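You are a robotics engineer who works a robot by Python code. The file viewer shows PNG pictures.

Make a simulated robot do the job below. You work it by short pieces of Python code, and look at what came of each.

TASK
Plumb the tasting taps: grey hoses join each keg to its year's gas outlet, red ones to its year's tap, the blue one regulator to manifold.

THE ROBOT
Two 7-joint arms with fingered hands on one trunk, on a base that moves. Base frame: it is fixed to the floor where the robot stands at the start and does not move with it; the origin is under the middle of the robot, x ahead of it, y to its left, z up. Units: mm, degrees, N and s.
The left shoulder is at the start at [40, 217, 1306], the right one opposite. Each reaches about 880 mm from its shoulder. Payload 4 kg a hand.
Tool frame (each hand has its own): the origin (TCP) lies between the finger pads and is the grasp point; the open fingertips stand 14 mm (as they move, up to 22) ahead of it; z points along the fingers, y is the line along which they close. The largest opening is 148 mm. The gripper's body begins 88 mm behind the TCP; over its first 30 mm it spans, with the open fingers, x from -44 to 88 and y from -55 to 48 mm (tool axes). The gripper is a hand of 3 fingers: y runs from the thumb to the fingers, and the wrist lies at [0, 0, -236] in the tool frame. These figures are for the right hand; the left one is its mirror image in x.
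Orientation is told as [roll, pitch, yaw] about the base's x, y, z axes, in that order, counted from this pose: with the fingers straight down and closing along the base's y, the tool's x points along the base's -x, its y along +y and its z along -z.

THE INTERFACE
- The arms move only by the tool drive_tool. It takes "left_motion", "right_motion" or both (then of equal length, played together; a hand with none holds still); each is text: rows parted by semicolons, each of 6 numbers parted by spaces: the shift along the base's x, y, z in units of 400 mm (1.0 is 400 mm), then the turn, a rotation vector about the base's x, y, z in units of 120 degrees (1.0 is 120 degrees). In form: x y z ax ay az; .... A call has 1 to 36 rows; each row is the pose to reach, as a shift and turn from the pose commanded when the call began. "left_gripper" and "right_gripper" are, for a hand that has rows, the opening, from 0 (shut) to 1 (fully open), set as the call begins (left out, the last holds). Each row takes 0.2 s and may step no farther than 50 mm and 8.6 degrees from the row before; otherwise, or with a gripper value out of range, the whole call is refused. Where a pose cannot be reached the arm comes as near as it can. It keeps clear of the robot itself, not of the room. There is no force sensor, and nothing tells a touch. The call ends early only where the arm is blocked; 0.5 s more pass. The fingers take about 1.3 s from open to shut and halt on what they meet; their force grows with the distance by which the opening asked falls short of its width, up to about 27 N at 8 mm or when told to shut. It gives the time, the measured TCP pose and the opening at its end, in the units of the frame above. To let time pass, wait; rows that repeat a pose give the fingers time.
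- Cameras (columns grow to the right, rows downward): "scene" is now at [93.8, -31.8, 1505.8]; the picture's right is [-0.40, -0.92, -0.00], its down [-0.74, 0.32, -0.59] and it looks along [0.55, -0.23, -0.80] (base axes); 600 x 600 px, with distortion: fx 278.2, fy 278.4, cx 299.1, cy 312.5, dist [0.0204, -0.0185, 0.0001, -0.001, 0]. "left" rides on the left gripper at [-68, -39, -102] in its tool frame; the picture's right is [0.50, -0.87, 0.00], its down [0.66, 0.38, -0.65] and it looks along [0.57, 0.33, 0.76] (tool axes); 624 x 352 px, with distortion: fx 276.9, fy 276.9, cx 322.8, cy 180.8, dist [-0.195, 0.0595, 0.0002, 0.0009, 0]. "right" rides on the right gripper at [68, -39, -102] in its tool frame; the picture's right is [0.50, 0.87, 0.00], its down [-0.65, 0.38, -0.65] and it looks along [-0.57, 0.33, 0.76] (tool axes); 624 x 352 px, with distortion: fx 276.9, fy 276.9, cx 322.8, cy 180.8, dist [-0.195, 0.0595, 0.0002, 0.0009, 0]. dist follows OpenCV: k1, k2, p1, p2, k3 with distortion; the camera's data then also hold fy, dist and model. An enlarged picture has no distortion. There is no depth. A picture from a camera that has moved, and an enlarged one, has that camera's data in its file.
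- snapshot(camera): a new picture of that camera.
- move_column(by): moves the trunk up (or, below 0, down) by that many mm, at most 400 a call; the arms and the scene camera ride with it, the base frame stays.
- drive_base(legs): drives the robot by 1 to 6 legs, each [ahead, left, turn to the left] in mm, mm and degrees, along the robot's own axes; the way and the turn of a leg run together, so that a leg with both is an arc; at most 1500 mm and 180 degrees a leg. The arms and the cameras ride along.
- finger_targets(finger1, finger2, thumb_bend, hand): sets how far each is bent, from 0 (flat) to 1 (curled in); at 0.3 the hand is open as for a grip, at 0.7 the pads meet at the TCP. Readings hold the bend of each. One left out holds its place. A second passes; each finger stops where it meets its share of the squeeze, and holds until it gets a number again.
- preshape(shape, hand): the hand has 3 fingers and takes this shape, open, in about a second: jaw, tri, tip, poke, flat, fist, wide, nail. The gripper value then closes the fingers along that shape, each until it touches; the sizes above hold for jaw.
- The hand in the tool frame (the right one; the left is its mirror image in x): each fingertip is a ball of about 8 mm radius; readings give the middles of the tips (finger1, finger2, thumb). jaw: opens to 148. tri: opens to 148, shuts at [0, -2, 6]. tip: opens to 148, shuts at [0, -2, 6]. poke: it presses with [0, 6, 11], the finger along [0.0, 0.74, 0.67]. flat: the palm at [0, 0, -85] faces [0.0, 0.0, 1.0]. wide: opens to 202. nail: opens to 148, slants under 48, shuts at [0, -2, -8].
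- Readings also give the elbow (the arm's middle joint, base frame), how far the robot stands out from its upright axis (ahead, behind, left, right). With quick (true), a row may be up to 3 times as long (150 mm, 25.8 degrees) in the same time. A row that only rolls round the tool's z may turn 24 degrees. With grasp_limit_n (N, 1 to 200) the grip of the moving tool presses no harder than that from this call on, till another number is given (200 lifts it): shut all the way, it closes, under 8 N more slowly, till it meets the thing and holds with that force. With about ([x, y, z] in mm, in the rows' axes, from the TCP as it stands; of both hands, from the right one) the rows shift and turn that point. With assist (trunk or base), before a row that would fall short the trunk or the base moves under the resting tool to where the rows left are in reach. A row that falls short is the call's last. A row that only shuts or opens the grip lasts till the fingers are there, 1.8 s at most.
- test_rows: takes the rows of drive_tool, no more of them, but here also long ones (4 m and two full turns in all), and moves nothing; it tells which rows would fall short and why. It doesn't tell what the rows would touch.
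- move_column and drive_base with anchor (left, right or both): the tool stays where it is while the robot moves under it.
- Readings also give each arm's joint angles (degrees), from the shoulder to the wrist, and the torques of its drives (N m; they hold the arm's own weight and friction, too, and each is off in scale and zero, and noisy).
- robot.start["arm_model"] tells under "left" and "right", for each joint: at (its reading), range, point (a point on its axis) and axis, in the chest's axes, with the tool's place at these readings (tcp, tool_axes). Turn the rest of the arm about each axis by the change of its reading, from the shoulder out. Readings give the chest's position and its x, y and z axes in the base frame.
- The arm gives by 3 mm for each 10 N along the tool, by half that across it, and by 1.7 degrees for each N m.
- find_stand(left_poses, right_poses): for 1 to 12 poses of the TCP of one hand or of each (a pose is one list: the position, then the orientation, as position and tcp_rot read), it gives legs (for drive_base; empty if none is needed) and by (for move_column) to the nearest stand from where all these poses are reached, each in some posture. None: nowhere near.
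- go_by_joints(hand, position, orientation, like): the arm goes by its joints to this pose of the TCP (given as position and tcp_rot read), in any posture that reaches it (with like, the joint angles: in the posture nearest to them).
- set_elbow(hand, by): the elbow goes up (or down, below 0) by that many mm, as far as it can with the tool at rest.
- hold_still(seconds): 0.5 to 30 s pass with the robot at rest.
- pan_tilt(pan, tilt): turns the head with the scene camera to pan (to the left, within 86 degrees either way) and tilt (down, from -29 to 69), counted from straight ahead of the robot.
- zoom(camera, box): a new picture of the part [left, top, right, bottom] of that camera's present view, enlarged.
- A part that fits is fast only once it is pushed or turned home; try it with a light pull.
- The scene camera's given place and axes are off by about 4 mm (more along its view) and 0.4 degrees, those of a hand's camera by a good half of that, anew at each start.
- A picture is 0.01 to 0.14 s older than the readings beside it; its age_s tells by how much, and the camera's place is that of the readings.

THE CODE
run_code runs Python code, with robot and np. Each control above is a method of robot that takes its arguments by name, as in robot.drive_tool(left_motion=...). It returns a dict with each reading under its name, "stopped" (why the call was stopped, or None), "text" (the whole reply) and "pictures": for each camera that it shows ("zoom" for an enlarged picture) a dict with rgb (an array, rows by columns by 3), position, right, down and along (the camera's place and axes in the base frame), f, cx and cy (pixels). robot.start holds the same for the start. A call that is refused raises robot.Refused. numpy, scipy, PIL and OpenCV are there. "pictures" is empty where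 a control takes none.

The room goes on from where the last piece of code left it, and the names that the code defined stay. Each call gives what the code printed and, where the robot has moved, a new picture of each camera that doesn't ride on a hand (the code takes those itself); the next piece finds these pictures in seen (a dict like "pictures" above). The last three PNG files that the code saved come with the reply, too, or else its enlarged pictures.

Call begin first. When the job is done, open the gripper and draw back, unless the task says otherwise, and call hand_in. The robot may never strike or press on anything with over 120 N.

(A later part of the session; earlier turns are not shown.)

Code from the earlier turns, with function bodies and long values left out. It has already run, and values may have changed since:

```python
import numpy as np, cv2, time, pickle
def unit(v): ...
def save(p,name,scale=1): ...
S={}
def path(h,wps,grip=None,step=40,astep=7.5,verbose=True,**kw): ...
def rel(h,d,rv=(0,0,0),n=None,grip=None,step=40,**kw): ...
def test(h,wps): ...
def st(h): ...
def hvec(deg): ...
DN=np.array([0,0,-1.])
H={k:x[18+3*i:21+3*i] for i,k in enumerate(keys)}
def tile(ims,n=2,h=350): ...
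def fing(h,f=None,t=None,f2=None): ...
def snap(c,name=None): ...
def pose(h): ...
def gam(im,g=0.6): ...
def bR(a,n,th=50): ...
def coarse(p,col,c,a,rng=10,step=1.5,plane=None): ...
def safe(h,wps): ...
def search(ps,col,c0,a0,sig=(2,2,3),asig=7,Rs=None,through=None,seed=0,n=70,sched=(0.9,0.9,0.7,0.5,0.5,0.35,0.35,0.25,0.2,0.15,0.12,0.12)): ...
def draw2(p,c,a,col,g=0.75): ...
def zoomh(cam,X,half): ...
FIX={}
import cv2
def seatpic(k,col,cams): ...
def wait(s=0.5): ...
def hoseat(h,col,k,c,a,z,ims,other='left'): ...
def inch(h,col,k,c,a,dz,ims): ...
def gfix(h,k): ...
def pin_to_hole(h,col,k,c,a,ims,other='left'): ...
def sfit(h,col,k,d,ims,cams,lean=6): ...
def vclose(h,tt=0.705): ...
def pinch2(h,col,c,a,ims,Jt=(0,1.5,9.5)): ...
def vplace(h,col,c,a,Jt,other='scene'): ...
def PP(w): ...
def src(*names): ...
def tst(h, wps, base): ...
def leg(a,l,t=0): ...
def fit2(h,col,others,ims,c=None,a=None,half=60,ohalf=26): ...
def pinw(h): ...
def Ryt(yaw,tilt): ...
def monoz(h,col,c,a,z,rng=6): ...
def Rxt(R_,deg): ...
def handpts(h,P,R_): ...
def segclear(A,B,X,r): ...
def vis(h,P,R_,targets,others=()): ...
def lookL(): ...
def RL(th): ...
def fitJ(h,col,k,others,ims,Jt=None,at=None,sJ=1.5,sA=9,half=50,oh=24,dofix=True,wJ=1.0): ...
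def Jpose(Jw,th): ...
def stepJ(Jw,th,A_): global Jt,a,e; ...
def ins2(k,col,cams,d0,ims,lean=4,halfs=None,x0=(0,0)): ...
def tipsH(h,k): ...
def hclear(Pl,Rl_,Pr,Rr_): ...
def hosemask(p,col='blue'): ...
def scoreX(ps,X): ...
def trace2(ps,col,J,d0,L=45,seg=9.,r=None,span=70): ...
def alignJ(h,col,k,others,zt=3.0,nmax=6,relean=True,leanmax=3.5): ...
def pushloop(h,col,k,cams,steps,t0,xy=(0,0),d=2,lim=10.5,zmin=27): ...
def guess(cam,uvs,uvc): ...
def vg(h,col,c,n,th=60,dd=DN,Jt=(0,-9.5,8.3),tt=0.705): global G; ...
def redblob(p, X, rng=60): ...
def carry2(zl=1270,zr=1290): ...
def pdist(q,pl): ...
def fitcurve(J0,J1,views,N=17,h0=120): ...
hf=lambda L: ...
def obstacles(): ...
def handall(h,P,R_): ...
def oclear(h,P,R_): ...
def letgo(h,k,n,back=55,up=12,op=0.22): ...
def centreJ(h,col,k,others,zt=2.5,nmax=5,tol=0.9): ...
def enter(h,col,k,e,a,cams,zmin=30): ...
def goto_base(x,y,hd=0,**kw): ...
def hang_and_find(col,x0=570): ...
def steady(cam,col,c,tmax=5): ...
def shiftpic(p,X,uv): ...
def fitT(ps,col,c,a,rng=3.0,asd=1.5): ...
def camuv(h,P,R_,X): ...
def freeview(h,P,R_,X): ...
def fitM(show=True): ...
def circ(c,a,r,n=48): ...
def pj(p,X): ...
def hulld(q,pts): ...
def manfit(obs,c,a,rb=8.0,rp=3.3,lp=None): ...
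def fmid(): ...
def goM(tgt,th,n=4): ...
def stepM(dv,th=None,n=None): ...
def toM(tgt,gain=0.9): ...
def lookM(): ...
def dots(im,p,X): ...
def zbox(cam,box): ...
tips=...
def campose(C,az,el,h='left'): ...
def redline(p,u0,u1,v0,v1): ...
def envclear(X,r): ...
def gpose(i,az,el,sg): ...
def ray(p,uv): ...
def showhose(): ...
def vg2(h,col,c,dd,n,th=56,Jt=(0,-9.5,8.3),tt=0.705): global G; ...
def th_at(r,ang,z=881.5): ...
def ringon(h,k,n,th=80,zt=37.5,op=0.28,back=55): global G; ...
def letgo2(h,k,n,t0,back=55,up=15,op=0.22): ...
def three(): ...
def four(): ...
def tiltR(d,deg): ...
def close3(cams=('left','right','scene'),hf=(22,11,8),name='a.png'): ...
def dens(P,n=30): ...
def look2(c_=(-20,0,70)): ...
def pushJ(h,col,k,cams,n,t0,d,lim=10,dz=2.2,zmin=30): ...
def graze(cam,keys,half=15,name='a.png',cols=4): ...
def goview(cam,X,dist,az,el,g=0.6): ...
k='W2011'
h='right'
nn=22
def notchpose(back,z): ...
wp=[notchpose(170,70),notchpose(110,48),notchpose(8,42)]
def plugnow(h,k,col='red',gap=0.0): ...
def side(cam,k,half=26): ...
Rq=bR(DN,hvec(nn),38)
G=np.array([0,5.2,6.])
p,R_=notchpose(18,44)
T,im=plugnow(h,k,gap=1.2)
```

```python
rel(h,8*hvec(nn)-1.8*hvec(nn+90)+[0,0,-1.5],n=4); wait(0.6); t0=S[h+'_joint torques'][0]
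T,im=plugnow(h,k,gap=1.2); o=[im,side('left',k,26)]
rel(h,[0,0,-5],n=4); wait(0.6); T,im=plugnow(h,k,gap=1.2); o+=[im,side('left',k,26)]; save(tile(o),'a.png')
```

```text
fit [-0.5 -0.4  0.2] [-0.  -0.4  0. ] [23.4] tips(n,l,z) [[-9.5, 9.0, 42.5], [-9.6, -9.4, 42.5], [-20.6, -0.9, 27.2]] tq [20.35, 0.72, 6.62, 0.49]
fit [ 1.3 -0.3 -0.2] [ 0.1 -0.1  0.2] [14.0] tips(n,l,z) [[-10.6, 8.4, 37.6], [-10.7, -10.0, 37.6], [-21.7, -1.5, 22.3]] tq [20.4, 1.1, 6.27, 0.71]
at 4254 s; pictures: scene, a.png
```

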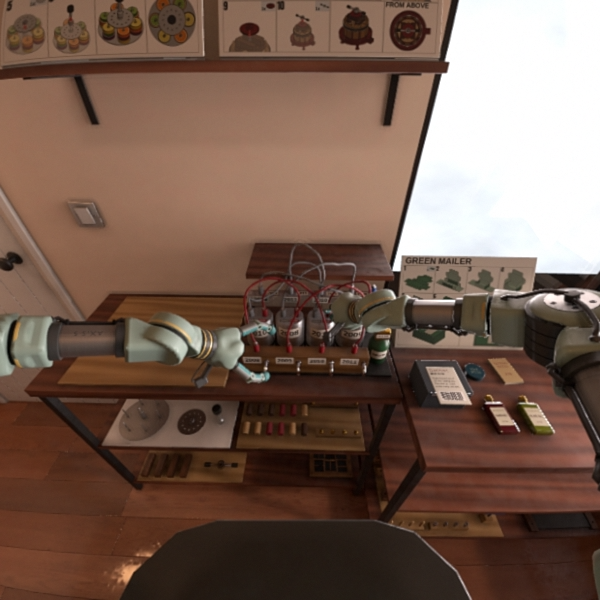

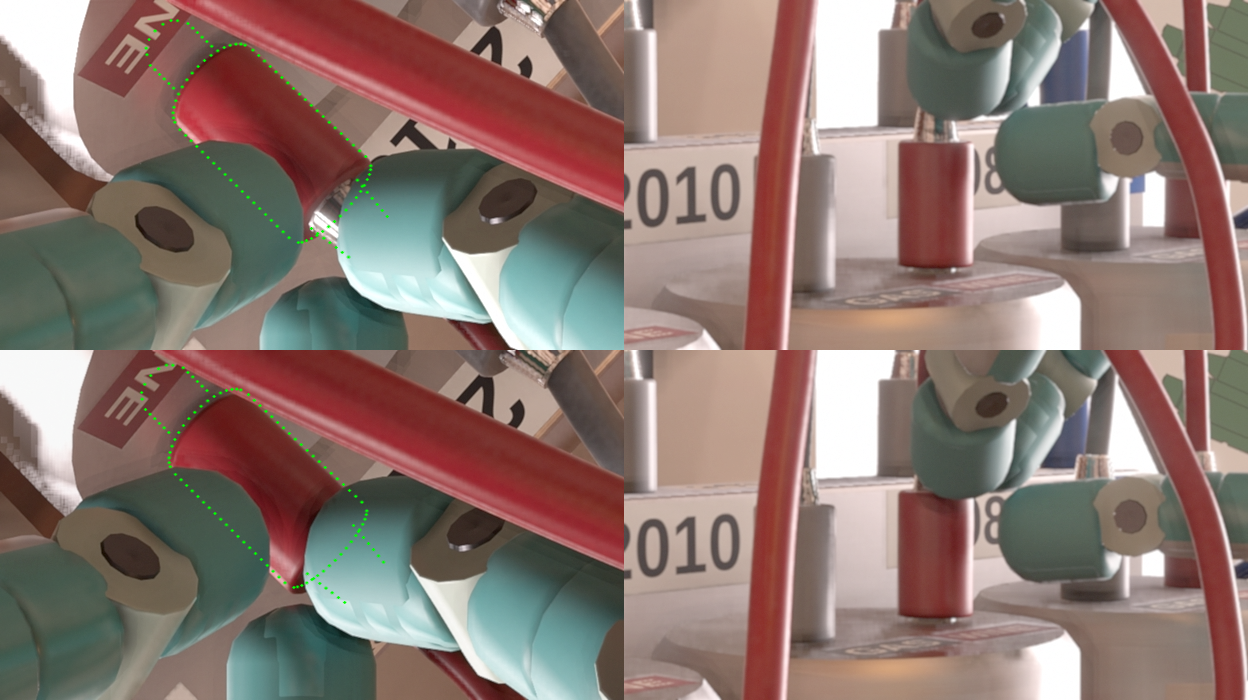

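```python
rel(h,2.8*hvec(nn)+0.6*hvec(nn+90),n=3); wait(0.5); o=[]
for i in range(4):
    rel(h,[0,0,-2.0],n=3); wait(0.6); P,R_=pose(h); T=P+tips(h)@R_.T-H[k]; dt=t0-S[h+'_joint torques'][0]
    print(np.c_[T@hvec(nn),T@hvec(nn+90),T[:,2]].round(1).tolist(),'dtq %.1f'%dt,tips(h).ravel()); o.append(side('left',k,22))
    if dt>5: break
save(tile(o),'a.png')
```

```text
[[-9.4, 7.3, 36.3], [-9.5, -10.3, 37.1], [-20.4, -1.8, 21.8]] dtq 0.4 [  9.    4.7   6.   -8.6   5.3   5.5  -0.1 -13.5   6.1]
[[-11.5, 8.0, 34.5], [-9.3, -9.3, 34.8], [-20.3, -0.8, 19.5]] dtq 1.0 [  8.7   3.7   3.9  -8.6   5.3   5.5  -0.1 -13.5   6.1]
[[-6.7, 9.1, 31.8], [-9.7, -10.7, 28.8], [-18.7, 1.4, 17.1]] dtq 0.5 [  7.8   5.5   6.7 -12.    1.2   6.1   0.1 -13.5   6.2]
[[-7.9, 10.2, 32.1], [-5.1, -4.3, 38.0], [-18.5, 0.5, 18.6]] dtq 3.3 [  9.8   3.6   6.4  -4.6  10.1   5.1   0.1 -13.5   6.2]
at 4262 s; pictures: scene, a.png
```

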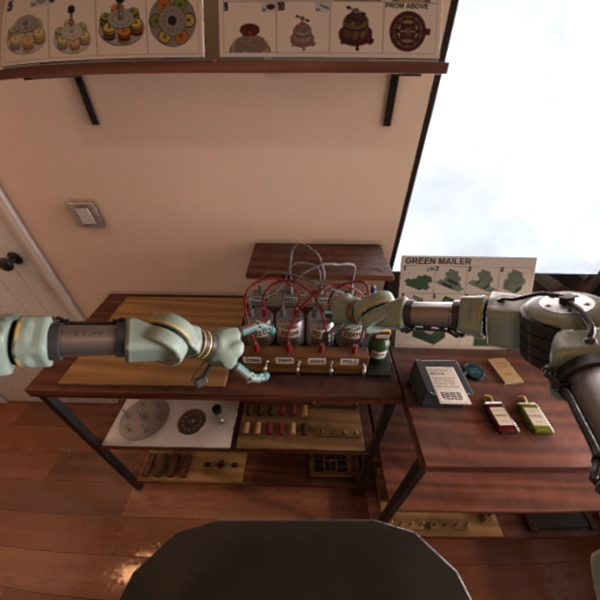

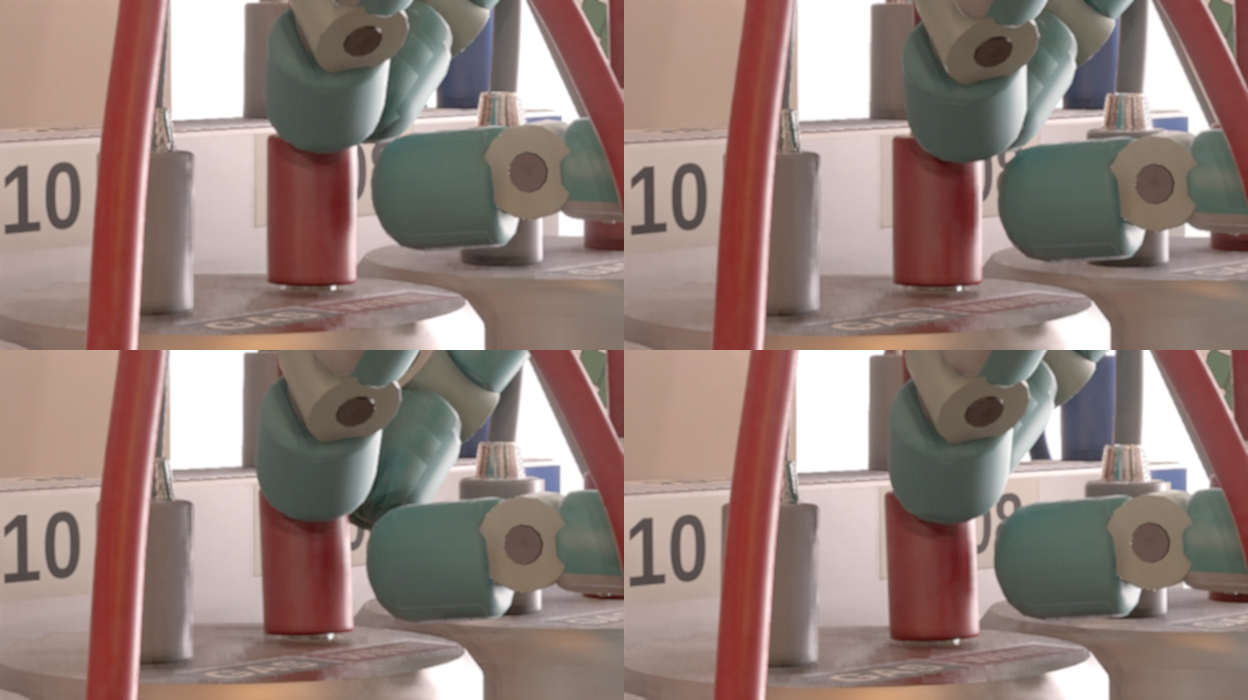

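```python
wait(1); print(tips(h).ravel(), t0-S[h+'_joint torques'][0])
graze('left',['W2011','G2011'],half=11,cols=2,name='a.png'); save(tile([gam(zoomh(h,H[k]+[0,0,26],45)['rgb']),side('left',k,45)]),'b.png')
```

```text
[  9.8   3.6   6.4  -4.6  10.1   5.1   0.1 -13.5   6.2] 3.2600000000000016
at 4263 s; pictures: scene, a.png, b.png
```

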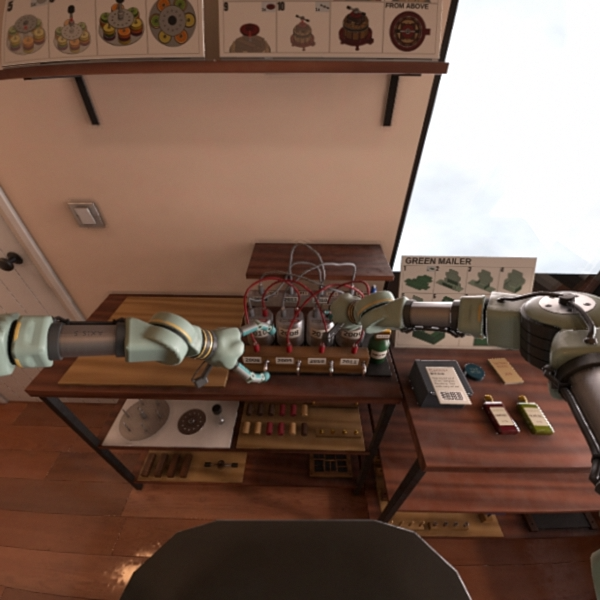

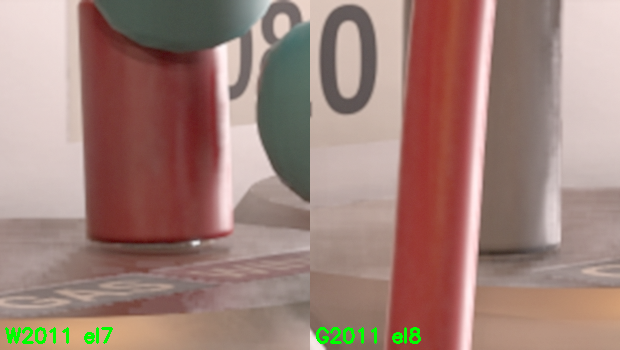

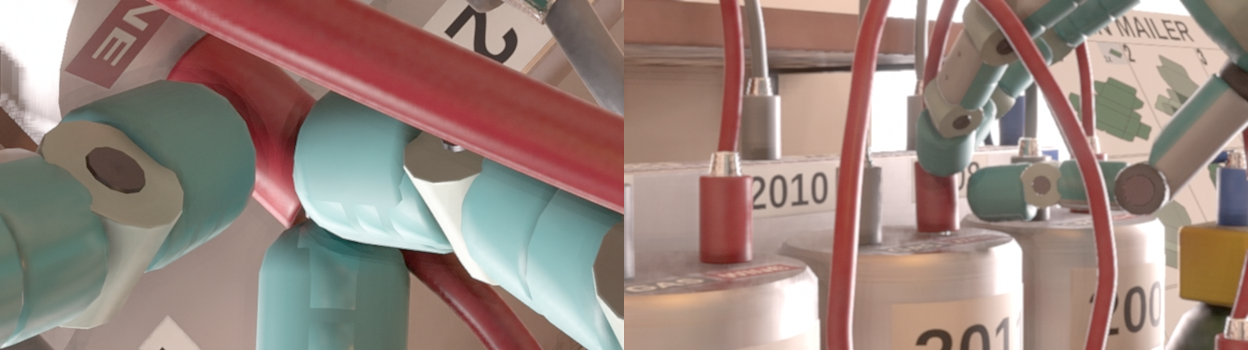

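```python
o=[]
for i in range(3):
    rel(h,[0,0,-1.6]+0.3*hvec(nn),n=3); wait(0.6); P,R_=pose(h); T=P+tips(h)@R_.T-H[k]; dt=t0-S[h+'_joint torques'][0]
    print(np.c_[T@hvec(nn),T@hvec(nn+90),T[:,2]].round(1).tolist(),'dtq %.1f'%dt,tips(h).ravel()); o.append(side('left',k,20))
    if dt>7.5: break
save(tile(o),'a.png')
```

```text
[[-16.1, 4.2, 22.2], [-7.0, -9.0, 29.0], [-21.9, -3.7, 10.3]] dtq -2.3 [  8.   -0.6   3.4  -5.2  10.4   6.3   0.1 -13.5   6.2]
[[-5.6, 11.6, 25.6], [-6.1, -10.9, 25.1], [-19.0, 0.1, 10.5]] dtq -1.2 [ 11.2   5.4   7.2 -11.3   4.7   7.1  -0.3 -14.8   5.9]
[[-6.2, 10.7, 24.1], [-4.8, -11.2, 25.6], [-17.9, 0.6, 11.3]] dtq -1.1 [  9.8   4.3   7.3 -12.1   6.3   7.5  -0.3 -13.    6. ]
at 4268 s; pictures: scene, a.png
```

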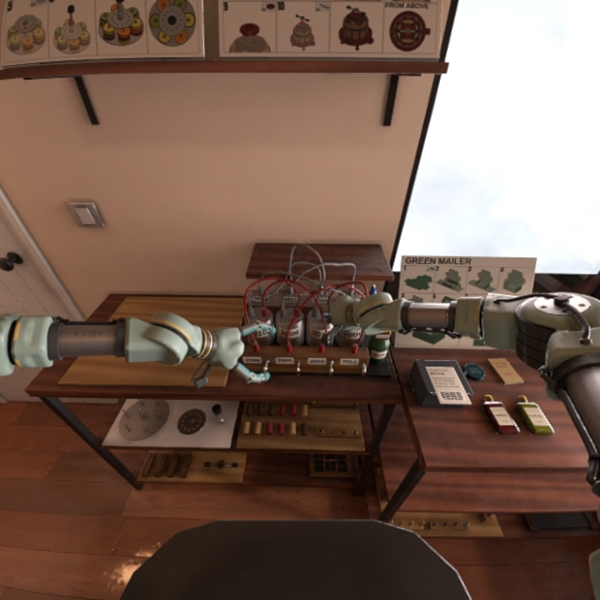

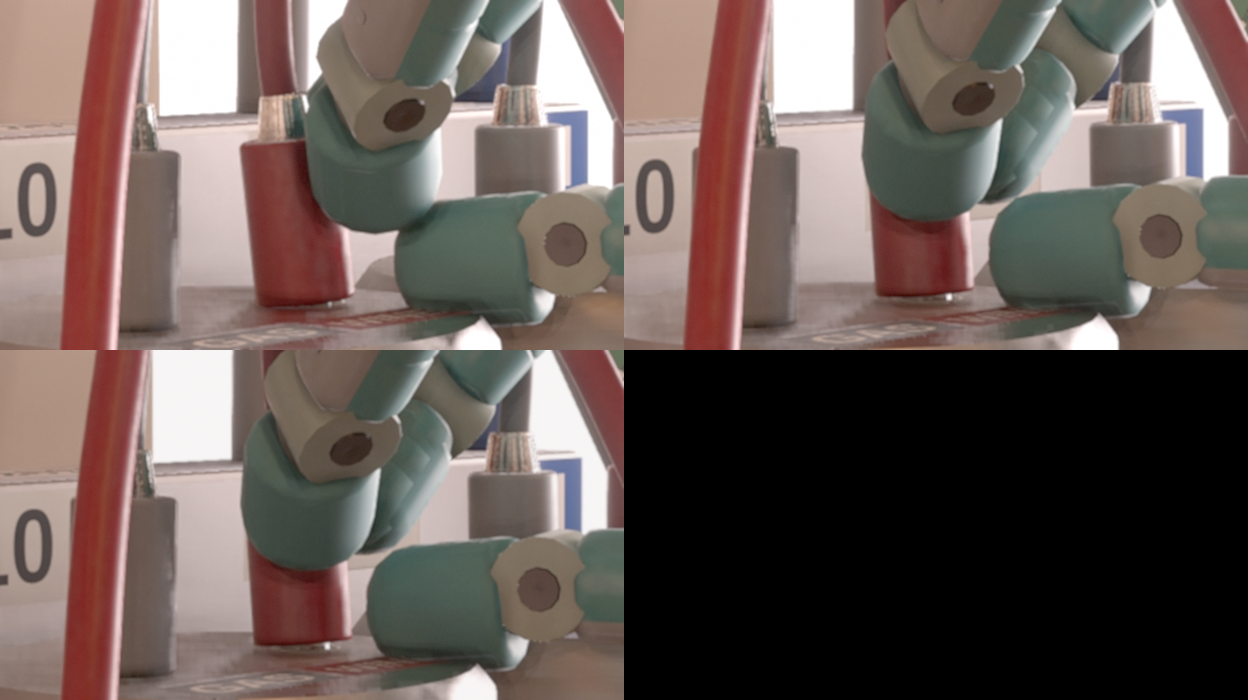

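```python
rel(h,-10*hvec(nn)+[0,0,5],n=3); rel(h,-8*hvec(nn)+[0,0,14],n=4); wait(0.4)
fing('right',0.655,0.645); print(tips(h).ravel())
Rq=bR(DN,hvec(nn),62); G=np.array([0,5.5,6.])
wp=[notchpose(32,46)]; safe(h,wp+[notchpose(-4,25)]); path(h,wp,step=6,astep=3); wait(0.6)
T,im=plugnow(h,k,gap=1.2); save(tile([im,side('left',k,70)]),'a.png'); save(gam(zoomh('scene',H[k]+[-30,0,60],90)['rgb']),'c.png')
```

```text
[ 15.4   8.7   5.9 -13.4   8.    5.7   0.4 -19.5   6.2]
right at [ 496.2 -663.3 1055.6] rpy [ 28.5  -0.1 -68. ] err [-1.57  0.69 -1.66] 0.5 gap 16.3
fit [ 0.2  0.5 -0.7] [-0.2  0.5 -0.4] [12.8] tips(n,l,z) [[-28.7, 15.0, 47.1], [-28.8, -15.3, 47.0], [-53.0, 0.1, 33.7]] tq [21.74, 0.1, 6.0, -0.8]
at 4275 s; pictures: scene, a.png, c.png
```

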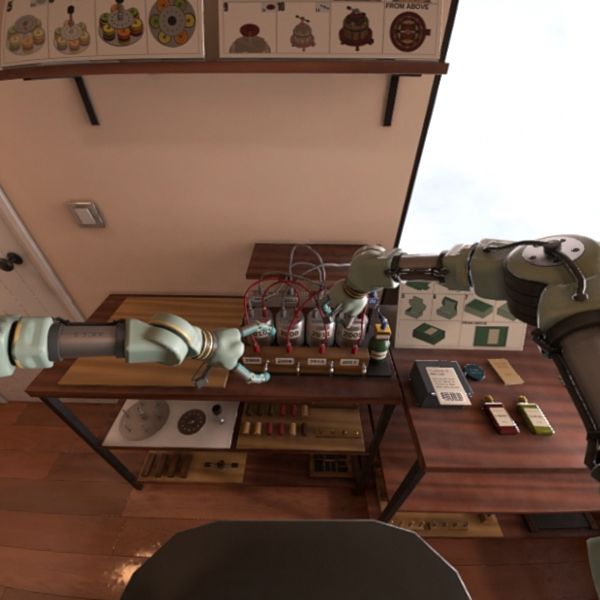

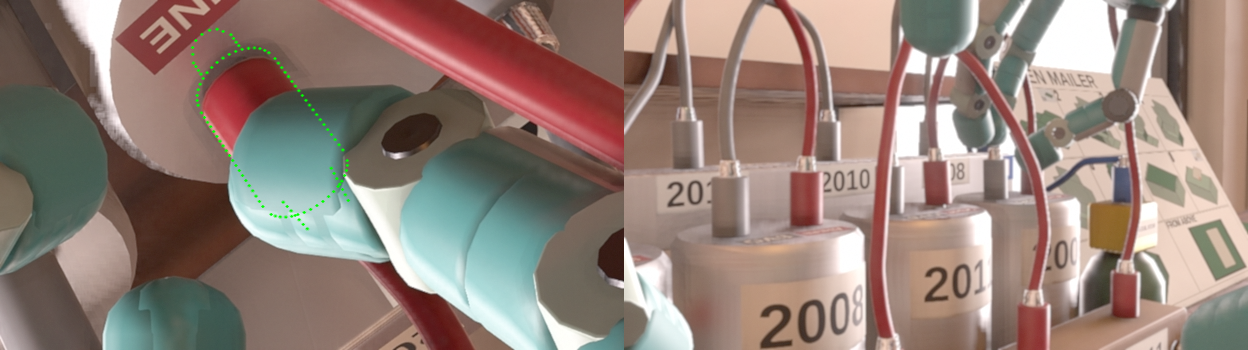

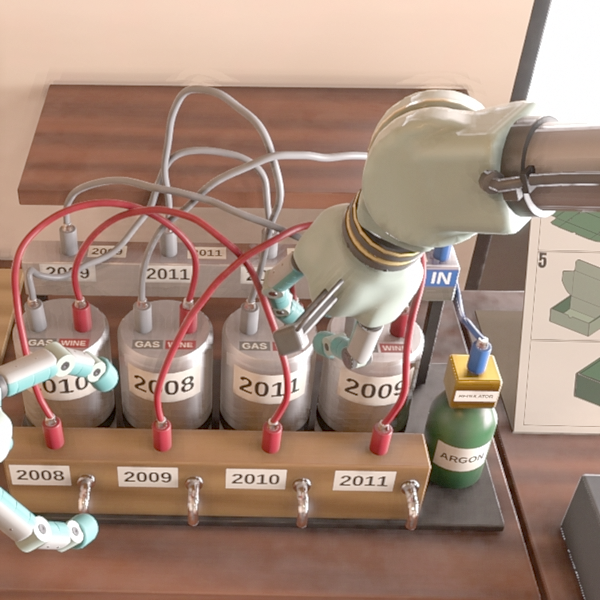

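```python
fing('right',0.635,0.64)
Rq=bR(DN,hvec(nn),74); G=np.array([0,-1.5,6.])
wp=[notchpose(20,41),notchpose(0,38.5)]; safe(h,wp+[notchpose(0,20)]); path(h,wp,step=5,astep=2.5); wait(0.6)
T,im=plugnow(h,k,gap=1.2); save(tile([im,side('left',k,40)]),'a.png'); save(gam(zoomh('scene',H[k]+[-30,0,60],90)['rgb']),'c.png')
```

```text
Traceback (most recent call last):
  File "code595", line 3, in <module>
    wp=[notchpose(20,41),notchpose(0,38.5)]; safe(h,wp+[notchpose(0,20)]); path(h,wp,step=5,astep=2.5); wait(0.6)
                                             ~~~~^^^^^^^^^^^^^^^^^^^^^^^^
  File "code71", line 3, in safe
    if not t.startswith('every row'): raise RuntimeError(t)
                                      ^^^^^^^^^^^^^^^^^^^^^
RuntimeError: right hand would fall short: row 3 (row 3: the arm is stretched; short by 10.0 mm and 0.0 degrees; the last pose is in reach with the trunk moved by -50.0 mm; with assist the robot looks for a place from which the rows are in reach)
right fingertips at the last pose, as now bent (base frame): [[538.0, -628.0, 1034.0], [551.0, -662.0, 1034.0], [519.0, -655.0, 1026.0]]
at 4276 s; pictures: scene
```

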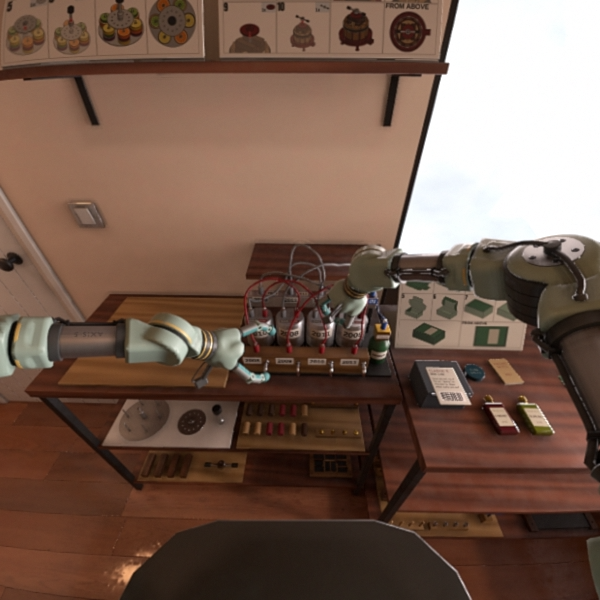

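```python
goto_base(-125,-562,0,anchor='both'); print(pose('right')[0],pose('left')[0])
wp=[notchpose(20,41),notchpose(0,38.5)]; safe(h,wp+[notchpose(0,20)]); path(h,wp[:1],step=5,astep=2.5); wait(0.6)
T,im=plugnow(h,k,gap=1.2); save(tile([im,side('left',k,40)]),'a.png'); save(gam(zoomh('scene',H[k]+[-30,0,60],90)['rgb']),'c.png')
```

```text
base [-126.8, -561.6, 0.1] None
[ 497.5 -663.5 1057.3] [ 365.  -460.5 1045.5]
right at [ 513.7 -658.  1055.4] rpy [ 16.5  -0.1 -68.4] err [-2.12 -1.3  -0.33] 0.6 gap 19.4
fit [ 0.9  1.2 -0.8] [ 0.3  1.3 -0.1] [30.8] tips(n,l,z) [[-9.6, 17.1, 43.7], [-11.8, -19.4, 44.1], [-38.9, -0.3, 35.1]] tq [21.83, -0.27, 6.5, -1.39]
at 4281 s; pictures: scene, a.png, c.png
```

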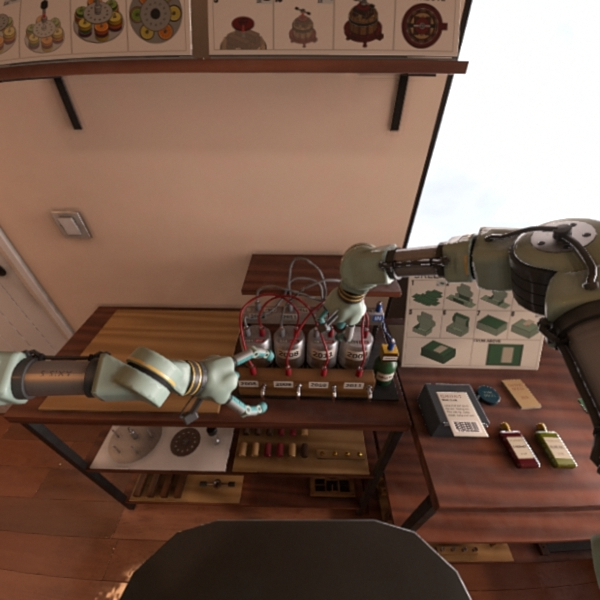

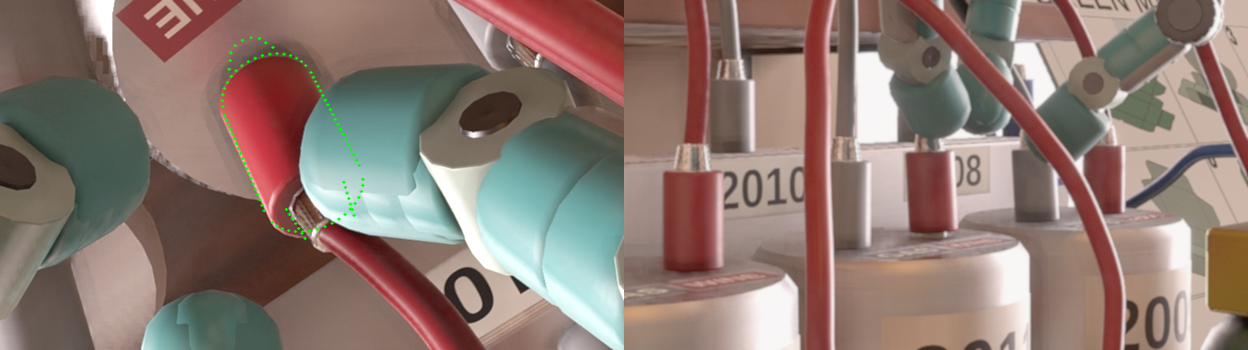

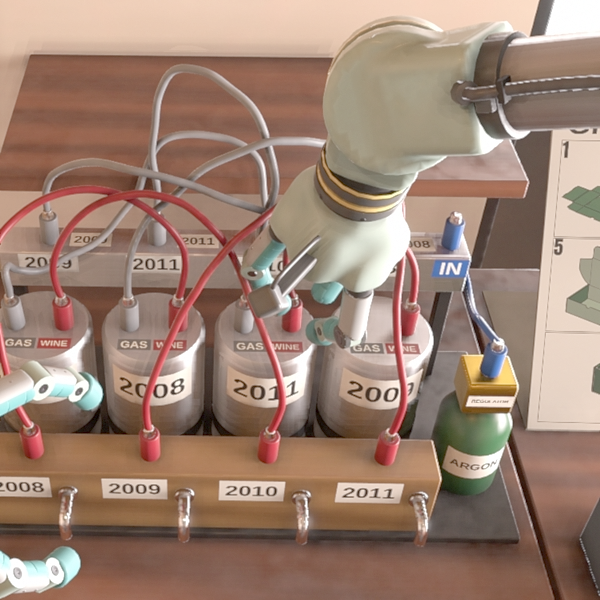

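```python
rel(h,20*hvec(nn)+1.1*hvec(nn+90)+[0,0,-2.5],n=6); wait(0.6)
T,im=plugnow(h,k,gap=1.2); o=[im,side('left',k,30)]; save(tile(o),'a.png')
```

```text
fit [ 1.6 -0.   0.6] [1.3 0.1 1. ] [37.0] tips(n,l,z) [[8.3, 17.3, 39.7], [4.4, -18.5, 39.5], [-20.3, 0.1, 31.1]] tq [24.24, -0.25, 7.44, -2.02]
at 4283 s; pictures: scene, a.png
```

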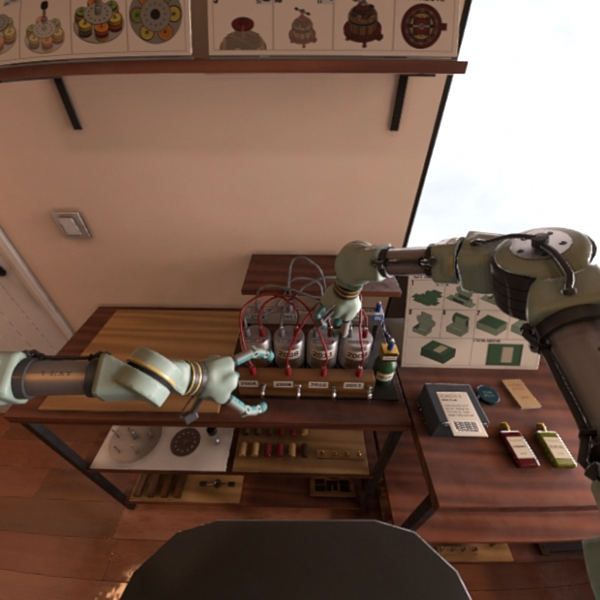

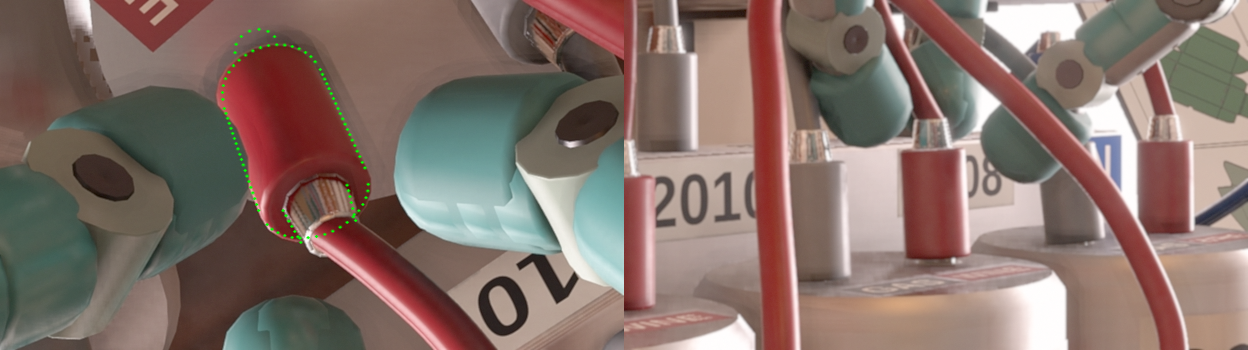

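```python
rel(h,1.5*hvec(nn)+[0,0,1.0],n=2); wait(0.3)
fing(h,0.67,0.665); fing(h,0.705,0.705); wait(0.4); t0=S[h+'_joint torques'][0]; print(tips(h).ravel(),t0); o=[side('left',k,22)]
for i in range(3):
    rel(h,[0,0,-2.2],n=3); wait(0.6); P,R_=pose(h); T=P+tips(h)@R_.T-H[k]; dt=t0-S[h+'_joint torques'][0]
    print(np.c_[T@hvec(nn),T@hvec(nn+90),T[:,2]].round(1).tolist(),'dtq %.1f'%dt,tips(h).ravel()); o.append(side('left',k,22))
    if dt>7.5: break
save(tile(o),'a.png'); save(gam(zoomh(h,H[k]+[0,0,26],45)['rgb']),'b.png')
```

```text
[11.2  7.5  8.6 -9.3  1.9  6.2 -0.1 -4.8  3.7] 22.71
[[10.5, 11.3, 40.0], [4.5, -9.2, 40.6], [-2.7, 0.0, 41.1]] dtq 2.9 [11.2  7.5  8.6 -9.3  1.9  6.2 -0.1 -4.8  3.7]
[[10.7, 11.9, 39.6], [4.6, -8.6, 40.2], [-2.5, 0.7, 40.7]] dtq 4.2 [11.2  7.5  8.6 -9.3  1.9  6.2 -0.1 -4.8  3.7]
[[10.4, 11.2, 39.8], [4.9, -7.4, 39.6], [-2.4, 1.6, 40.0]] dtq 6.0 [ 9.6  7.3  7.7 -9.1  2.1  6.2 -0.1 -4.8  3.7]
at 4292 s; pictures: scene, a.png, b.png
```

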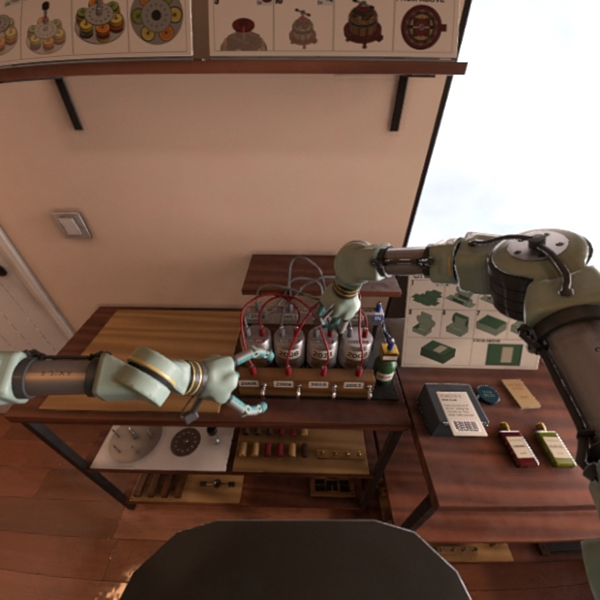

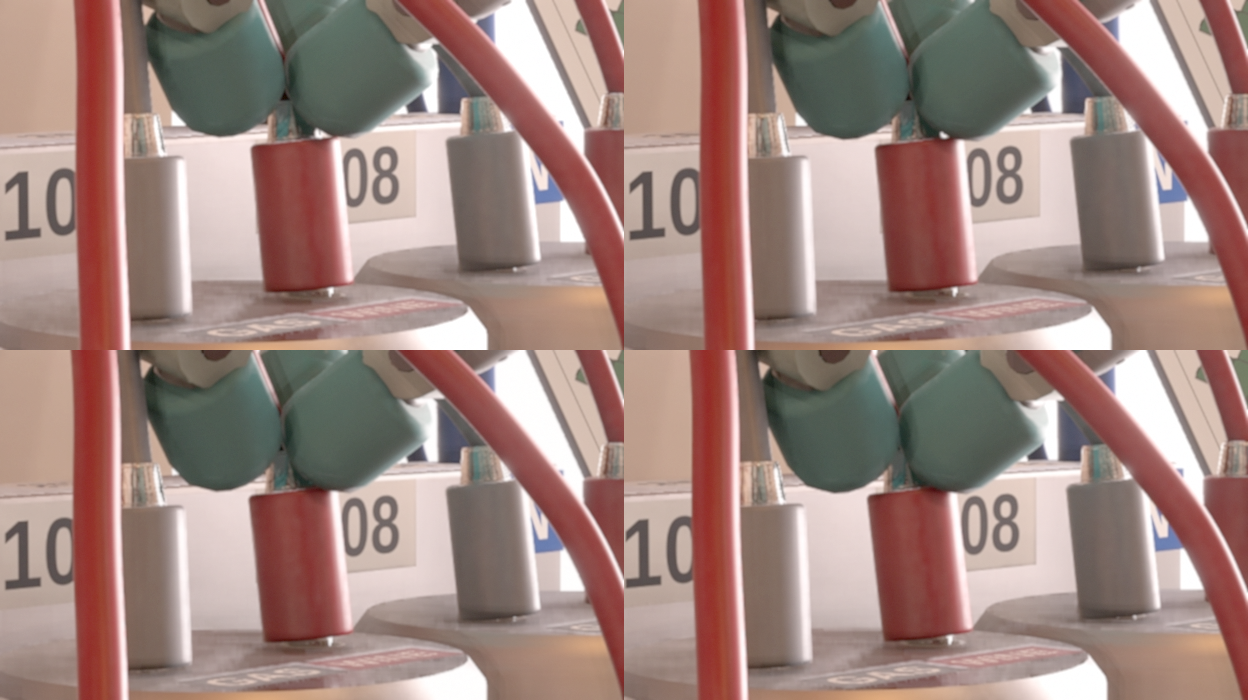

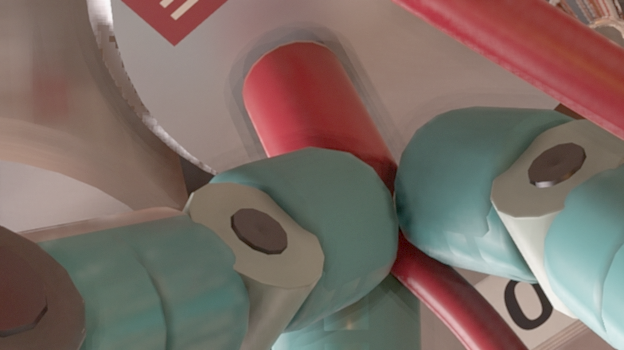

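```python
o=[]
for dv in (-2.2*hvec(nn)-0.6*hvec(nn+90),-2.0*hvec(nn)-0.6*hvec(nn+90)+[0,0,-0.5]):
    rel(h,dv,n=3); wait(0.6); P,R_=pose(h); T=P+tips(h)@R_.T-H[k]; dt=t0-S[h+'_joint torques'][0]
    print(np.c_[T@hvec(nn),T@hvec(nn+90),T[:,2]].round(1).tolist(),'dtq %.1f'%dt,tips(h).ravel()); o.append(side('left',k,22))
save(tile(o),'a.png'); save(gam(zoomh(h,H[k]+[0,0,26],45)['rgb']),'b.png')
```

```text
[[10.1, 10.4, 38.6], [4.7, -8.3, 38.4], [-1.5, 0.8, 38.5]] dtq 6.3 [ 9.6  7.3  7.7 -9.1  2.1  6.2  0.  -3.8  4.3]
[[9.1, 9.6, 39.3], [2.7, -9.0, 39.2], [-4.4, 0.1, 38.9]] dtq 5.8 [ 9.7  8.8  7.9 -9.   2.8  6.1  0.1 -4.1  4.3]
at 4295 s; pictures: scene, a.png, b.png
```

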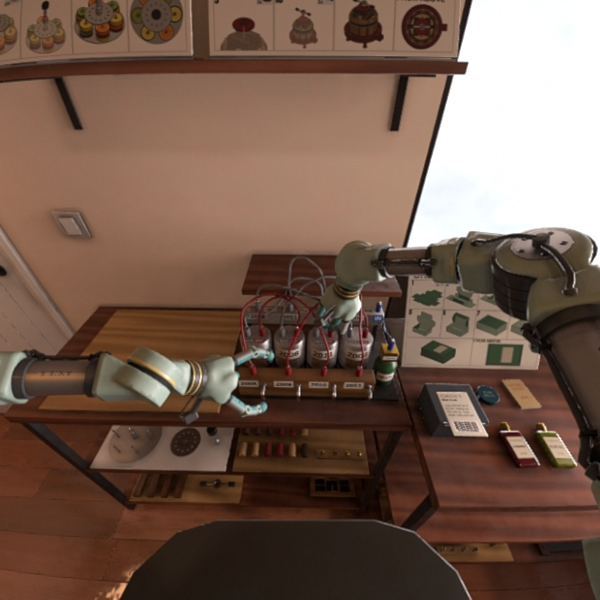

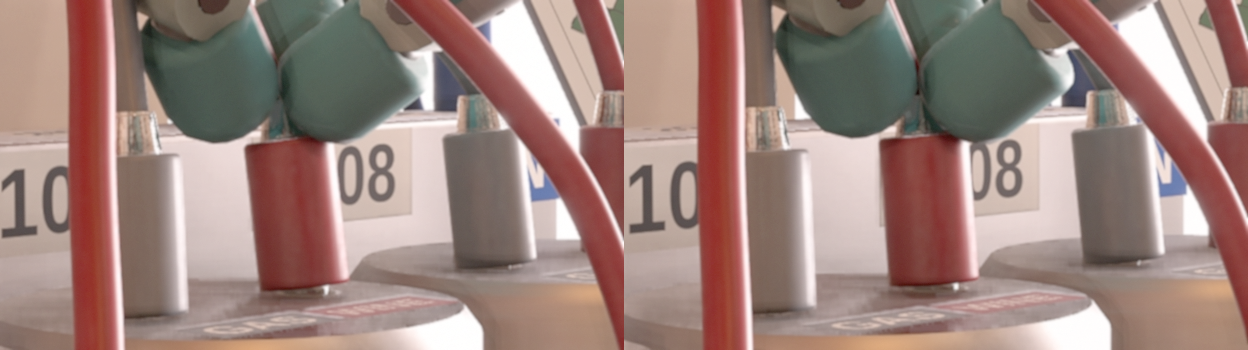

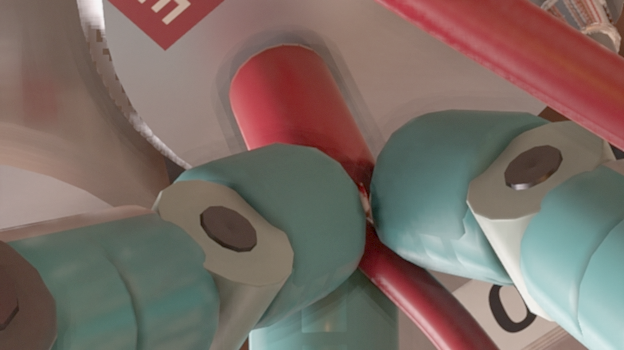

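```python
o=[]
for dv in (-2.0*hvec(nn),-1.5*hvec(nn)+[0,0,-1.5],np.array([0,0,-1.8])):
    rel(h,dv,n=3); wait(0.6); P,R_=pose(h); T=P+tips(h)@R_.T-H[k]; dt=t0-S[h+'_joint torques'][0]
    print(np.c_[T@hvec(nn),T@hvec(nn+90),T[:,2]].round(1).tolist(),'dtq %.1f'%dt,tips(h).ravel()); o.append(side('left',k,22))
    if dt>10: break
o.append(gam(zoomh(h,H[k]+[0,0,26],45)['rgb'])); save(tile(o),'a.png')
```

```text
[[5.3, 10.5, 37.9], [0.1, -8.8, 37.7], [-15.9, 0.4, 31.6]] dtq 5.4 [ 10.4   7.7   7.5  -9.    2.8   6.1   0.2 -14.4   7.3]
[[4.3, 12.3, 36.0], [0.0, -7.2, 36.8], [-9.9, 1.2, 33.2]] dtq 7.7 [11.2  7.6  8.  -8.3  3.8  6.   0.1 -6.8  6.5]
[[5.1, 11.4, 35.7], [1.0, -8.6, 37.0], [-10.7, 0.8, 33.3]] dtq 7.4 [11.4  7.6  7.9 -8.6  4.1  5.5  0.8 -8.2  5.6]
at 4300 s; pictures: scene, a.png
```

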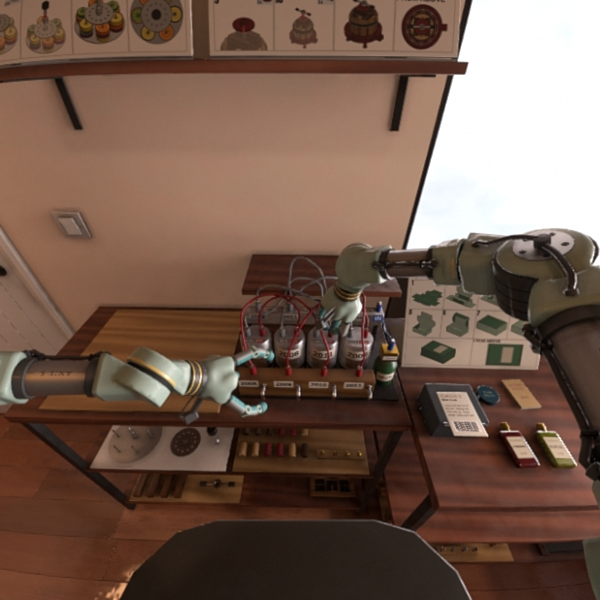

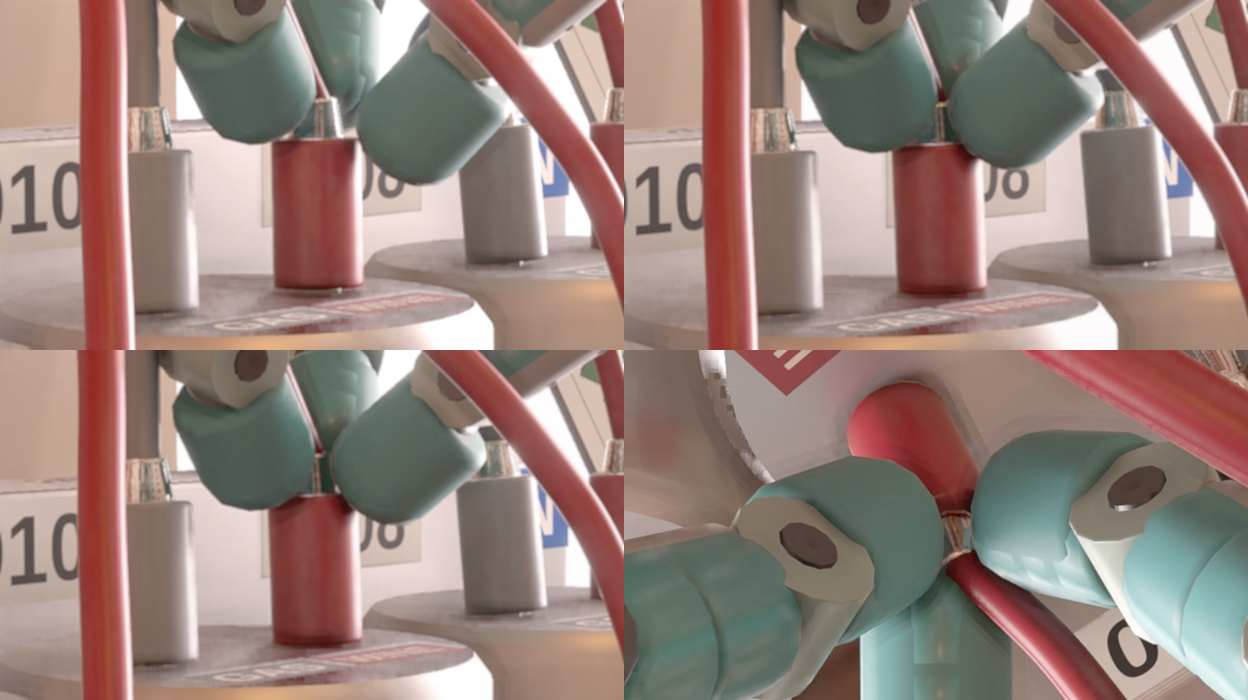

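```python
for i in range(4):
    rel(h,[0,0,2.5],n=2); wait(0.4); dt=t0-S[h+'_joint torques'][0]; print(round(dt,1),end=' ')
    if dt<3.0: break
fing(h,0.645,0.63); wait(0.3); o=[side('left',k,22)]
rel(h,[0,0,4],n=2)
Rq=bR(DN,hvec(nn),66); path(h,[notchpose(25,46)],step=6,astep=3); wait(0.3); o.append(side('left',k,60))
Rq=bR(DN,hvec(nn),50); path(h,[notchpose(60,52)],step=6,astep=3); wait(0.3); o.append(side('left',k,60)); o.append(gam(snap('right')['rgb'])[:350])
save(tile(o),'a.png'); save(gam(zoomh('scene',H[k]+[-30,0,60],100)['rgb']),'c.png')
```

```text
6.6 3.0 1.6 right at [ 511.7 -657.2 1061.5] rpy [ 23.7  -0.2 -68.3] err [1.31 1.7  0.86] 0.5 gap 18.9
right at [ 477.  -671.8 1066.7] rpy [ 40.1  -0.1 -68.1] err [0.58 0.82 0.59] 0.2 gap 18.9
at 4311 s; pictures: scene, a.png, c.png
```

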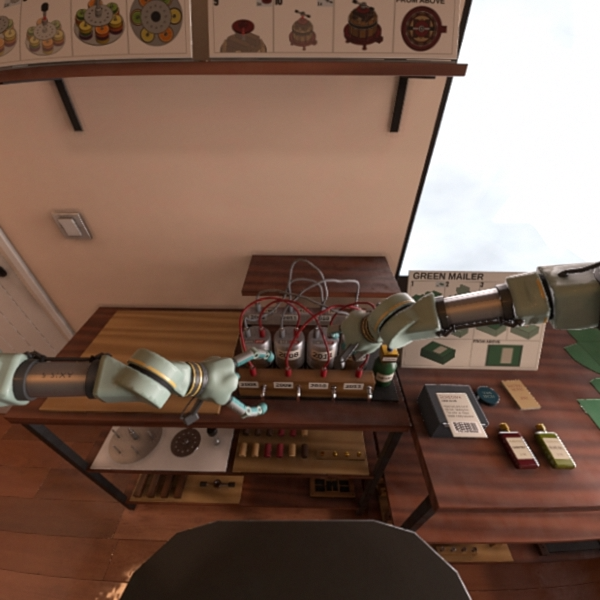

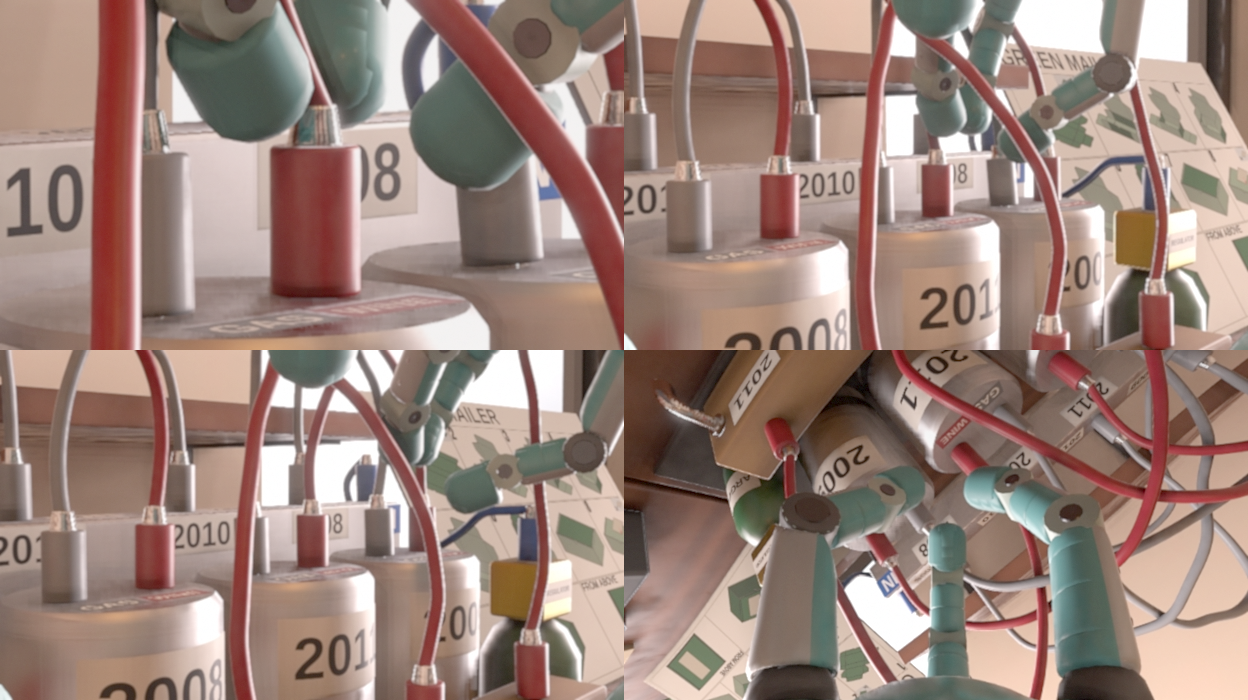

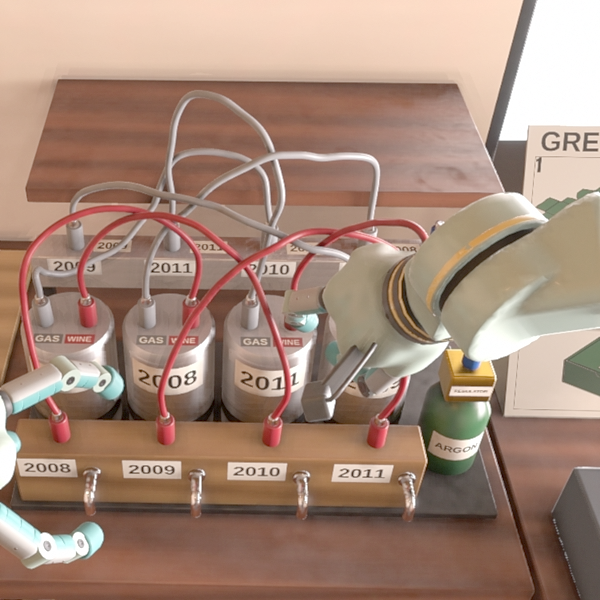

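```python
fing(h,0.685,0.68)
path(h,[notchpose(120,58),notchpose(185,75)],step=8); wait(0.3)
save(gam(zoomh('scene',H['W2011']+[-30,20,60],120)['rgb']),'c.png')
rel(h,[0,-90,110],n=8)
goto_base(-205,-560,0)
goview('left',H['G2011']+[0,0,18],345,-25,1,g=0.7)
graze('left',['G2010','W2010','G2008','W2008','G2011','W2011','G2009','W2009'],half=13)
```

```text
right at [ 361.8 -722.1 1088. ] rpy [ 40.2  -0.1 -68. ] err [ 1.28 -2.65 -1.11] 0.2 gap 5.6
base [-205.2, -557.2, -0.1] None
[ 339. -517. 1023.]
left at [ 336.4 -520.4 1025.7] rpy [  29.3   40.4 -163.8] err [-2.46 -3.03  2.4 ] 0.3 gap 103.6
at 4324 s; pictures: scene, c.png, a.png
```

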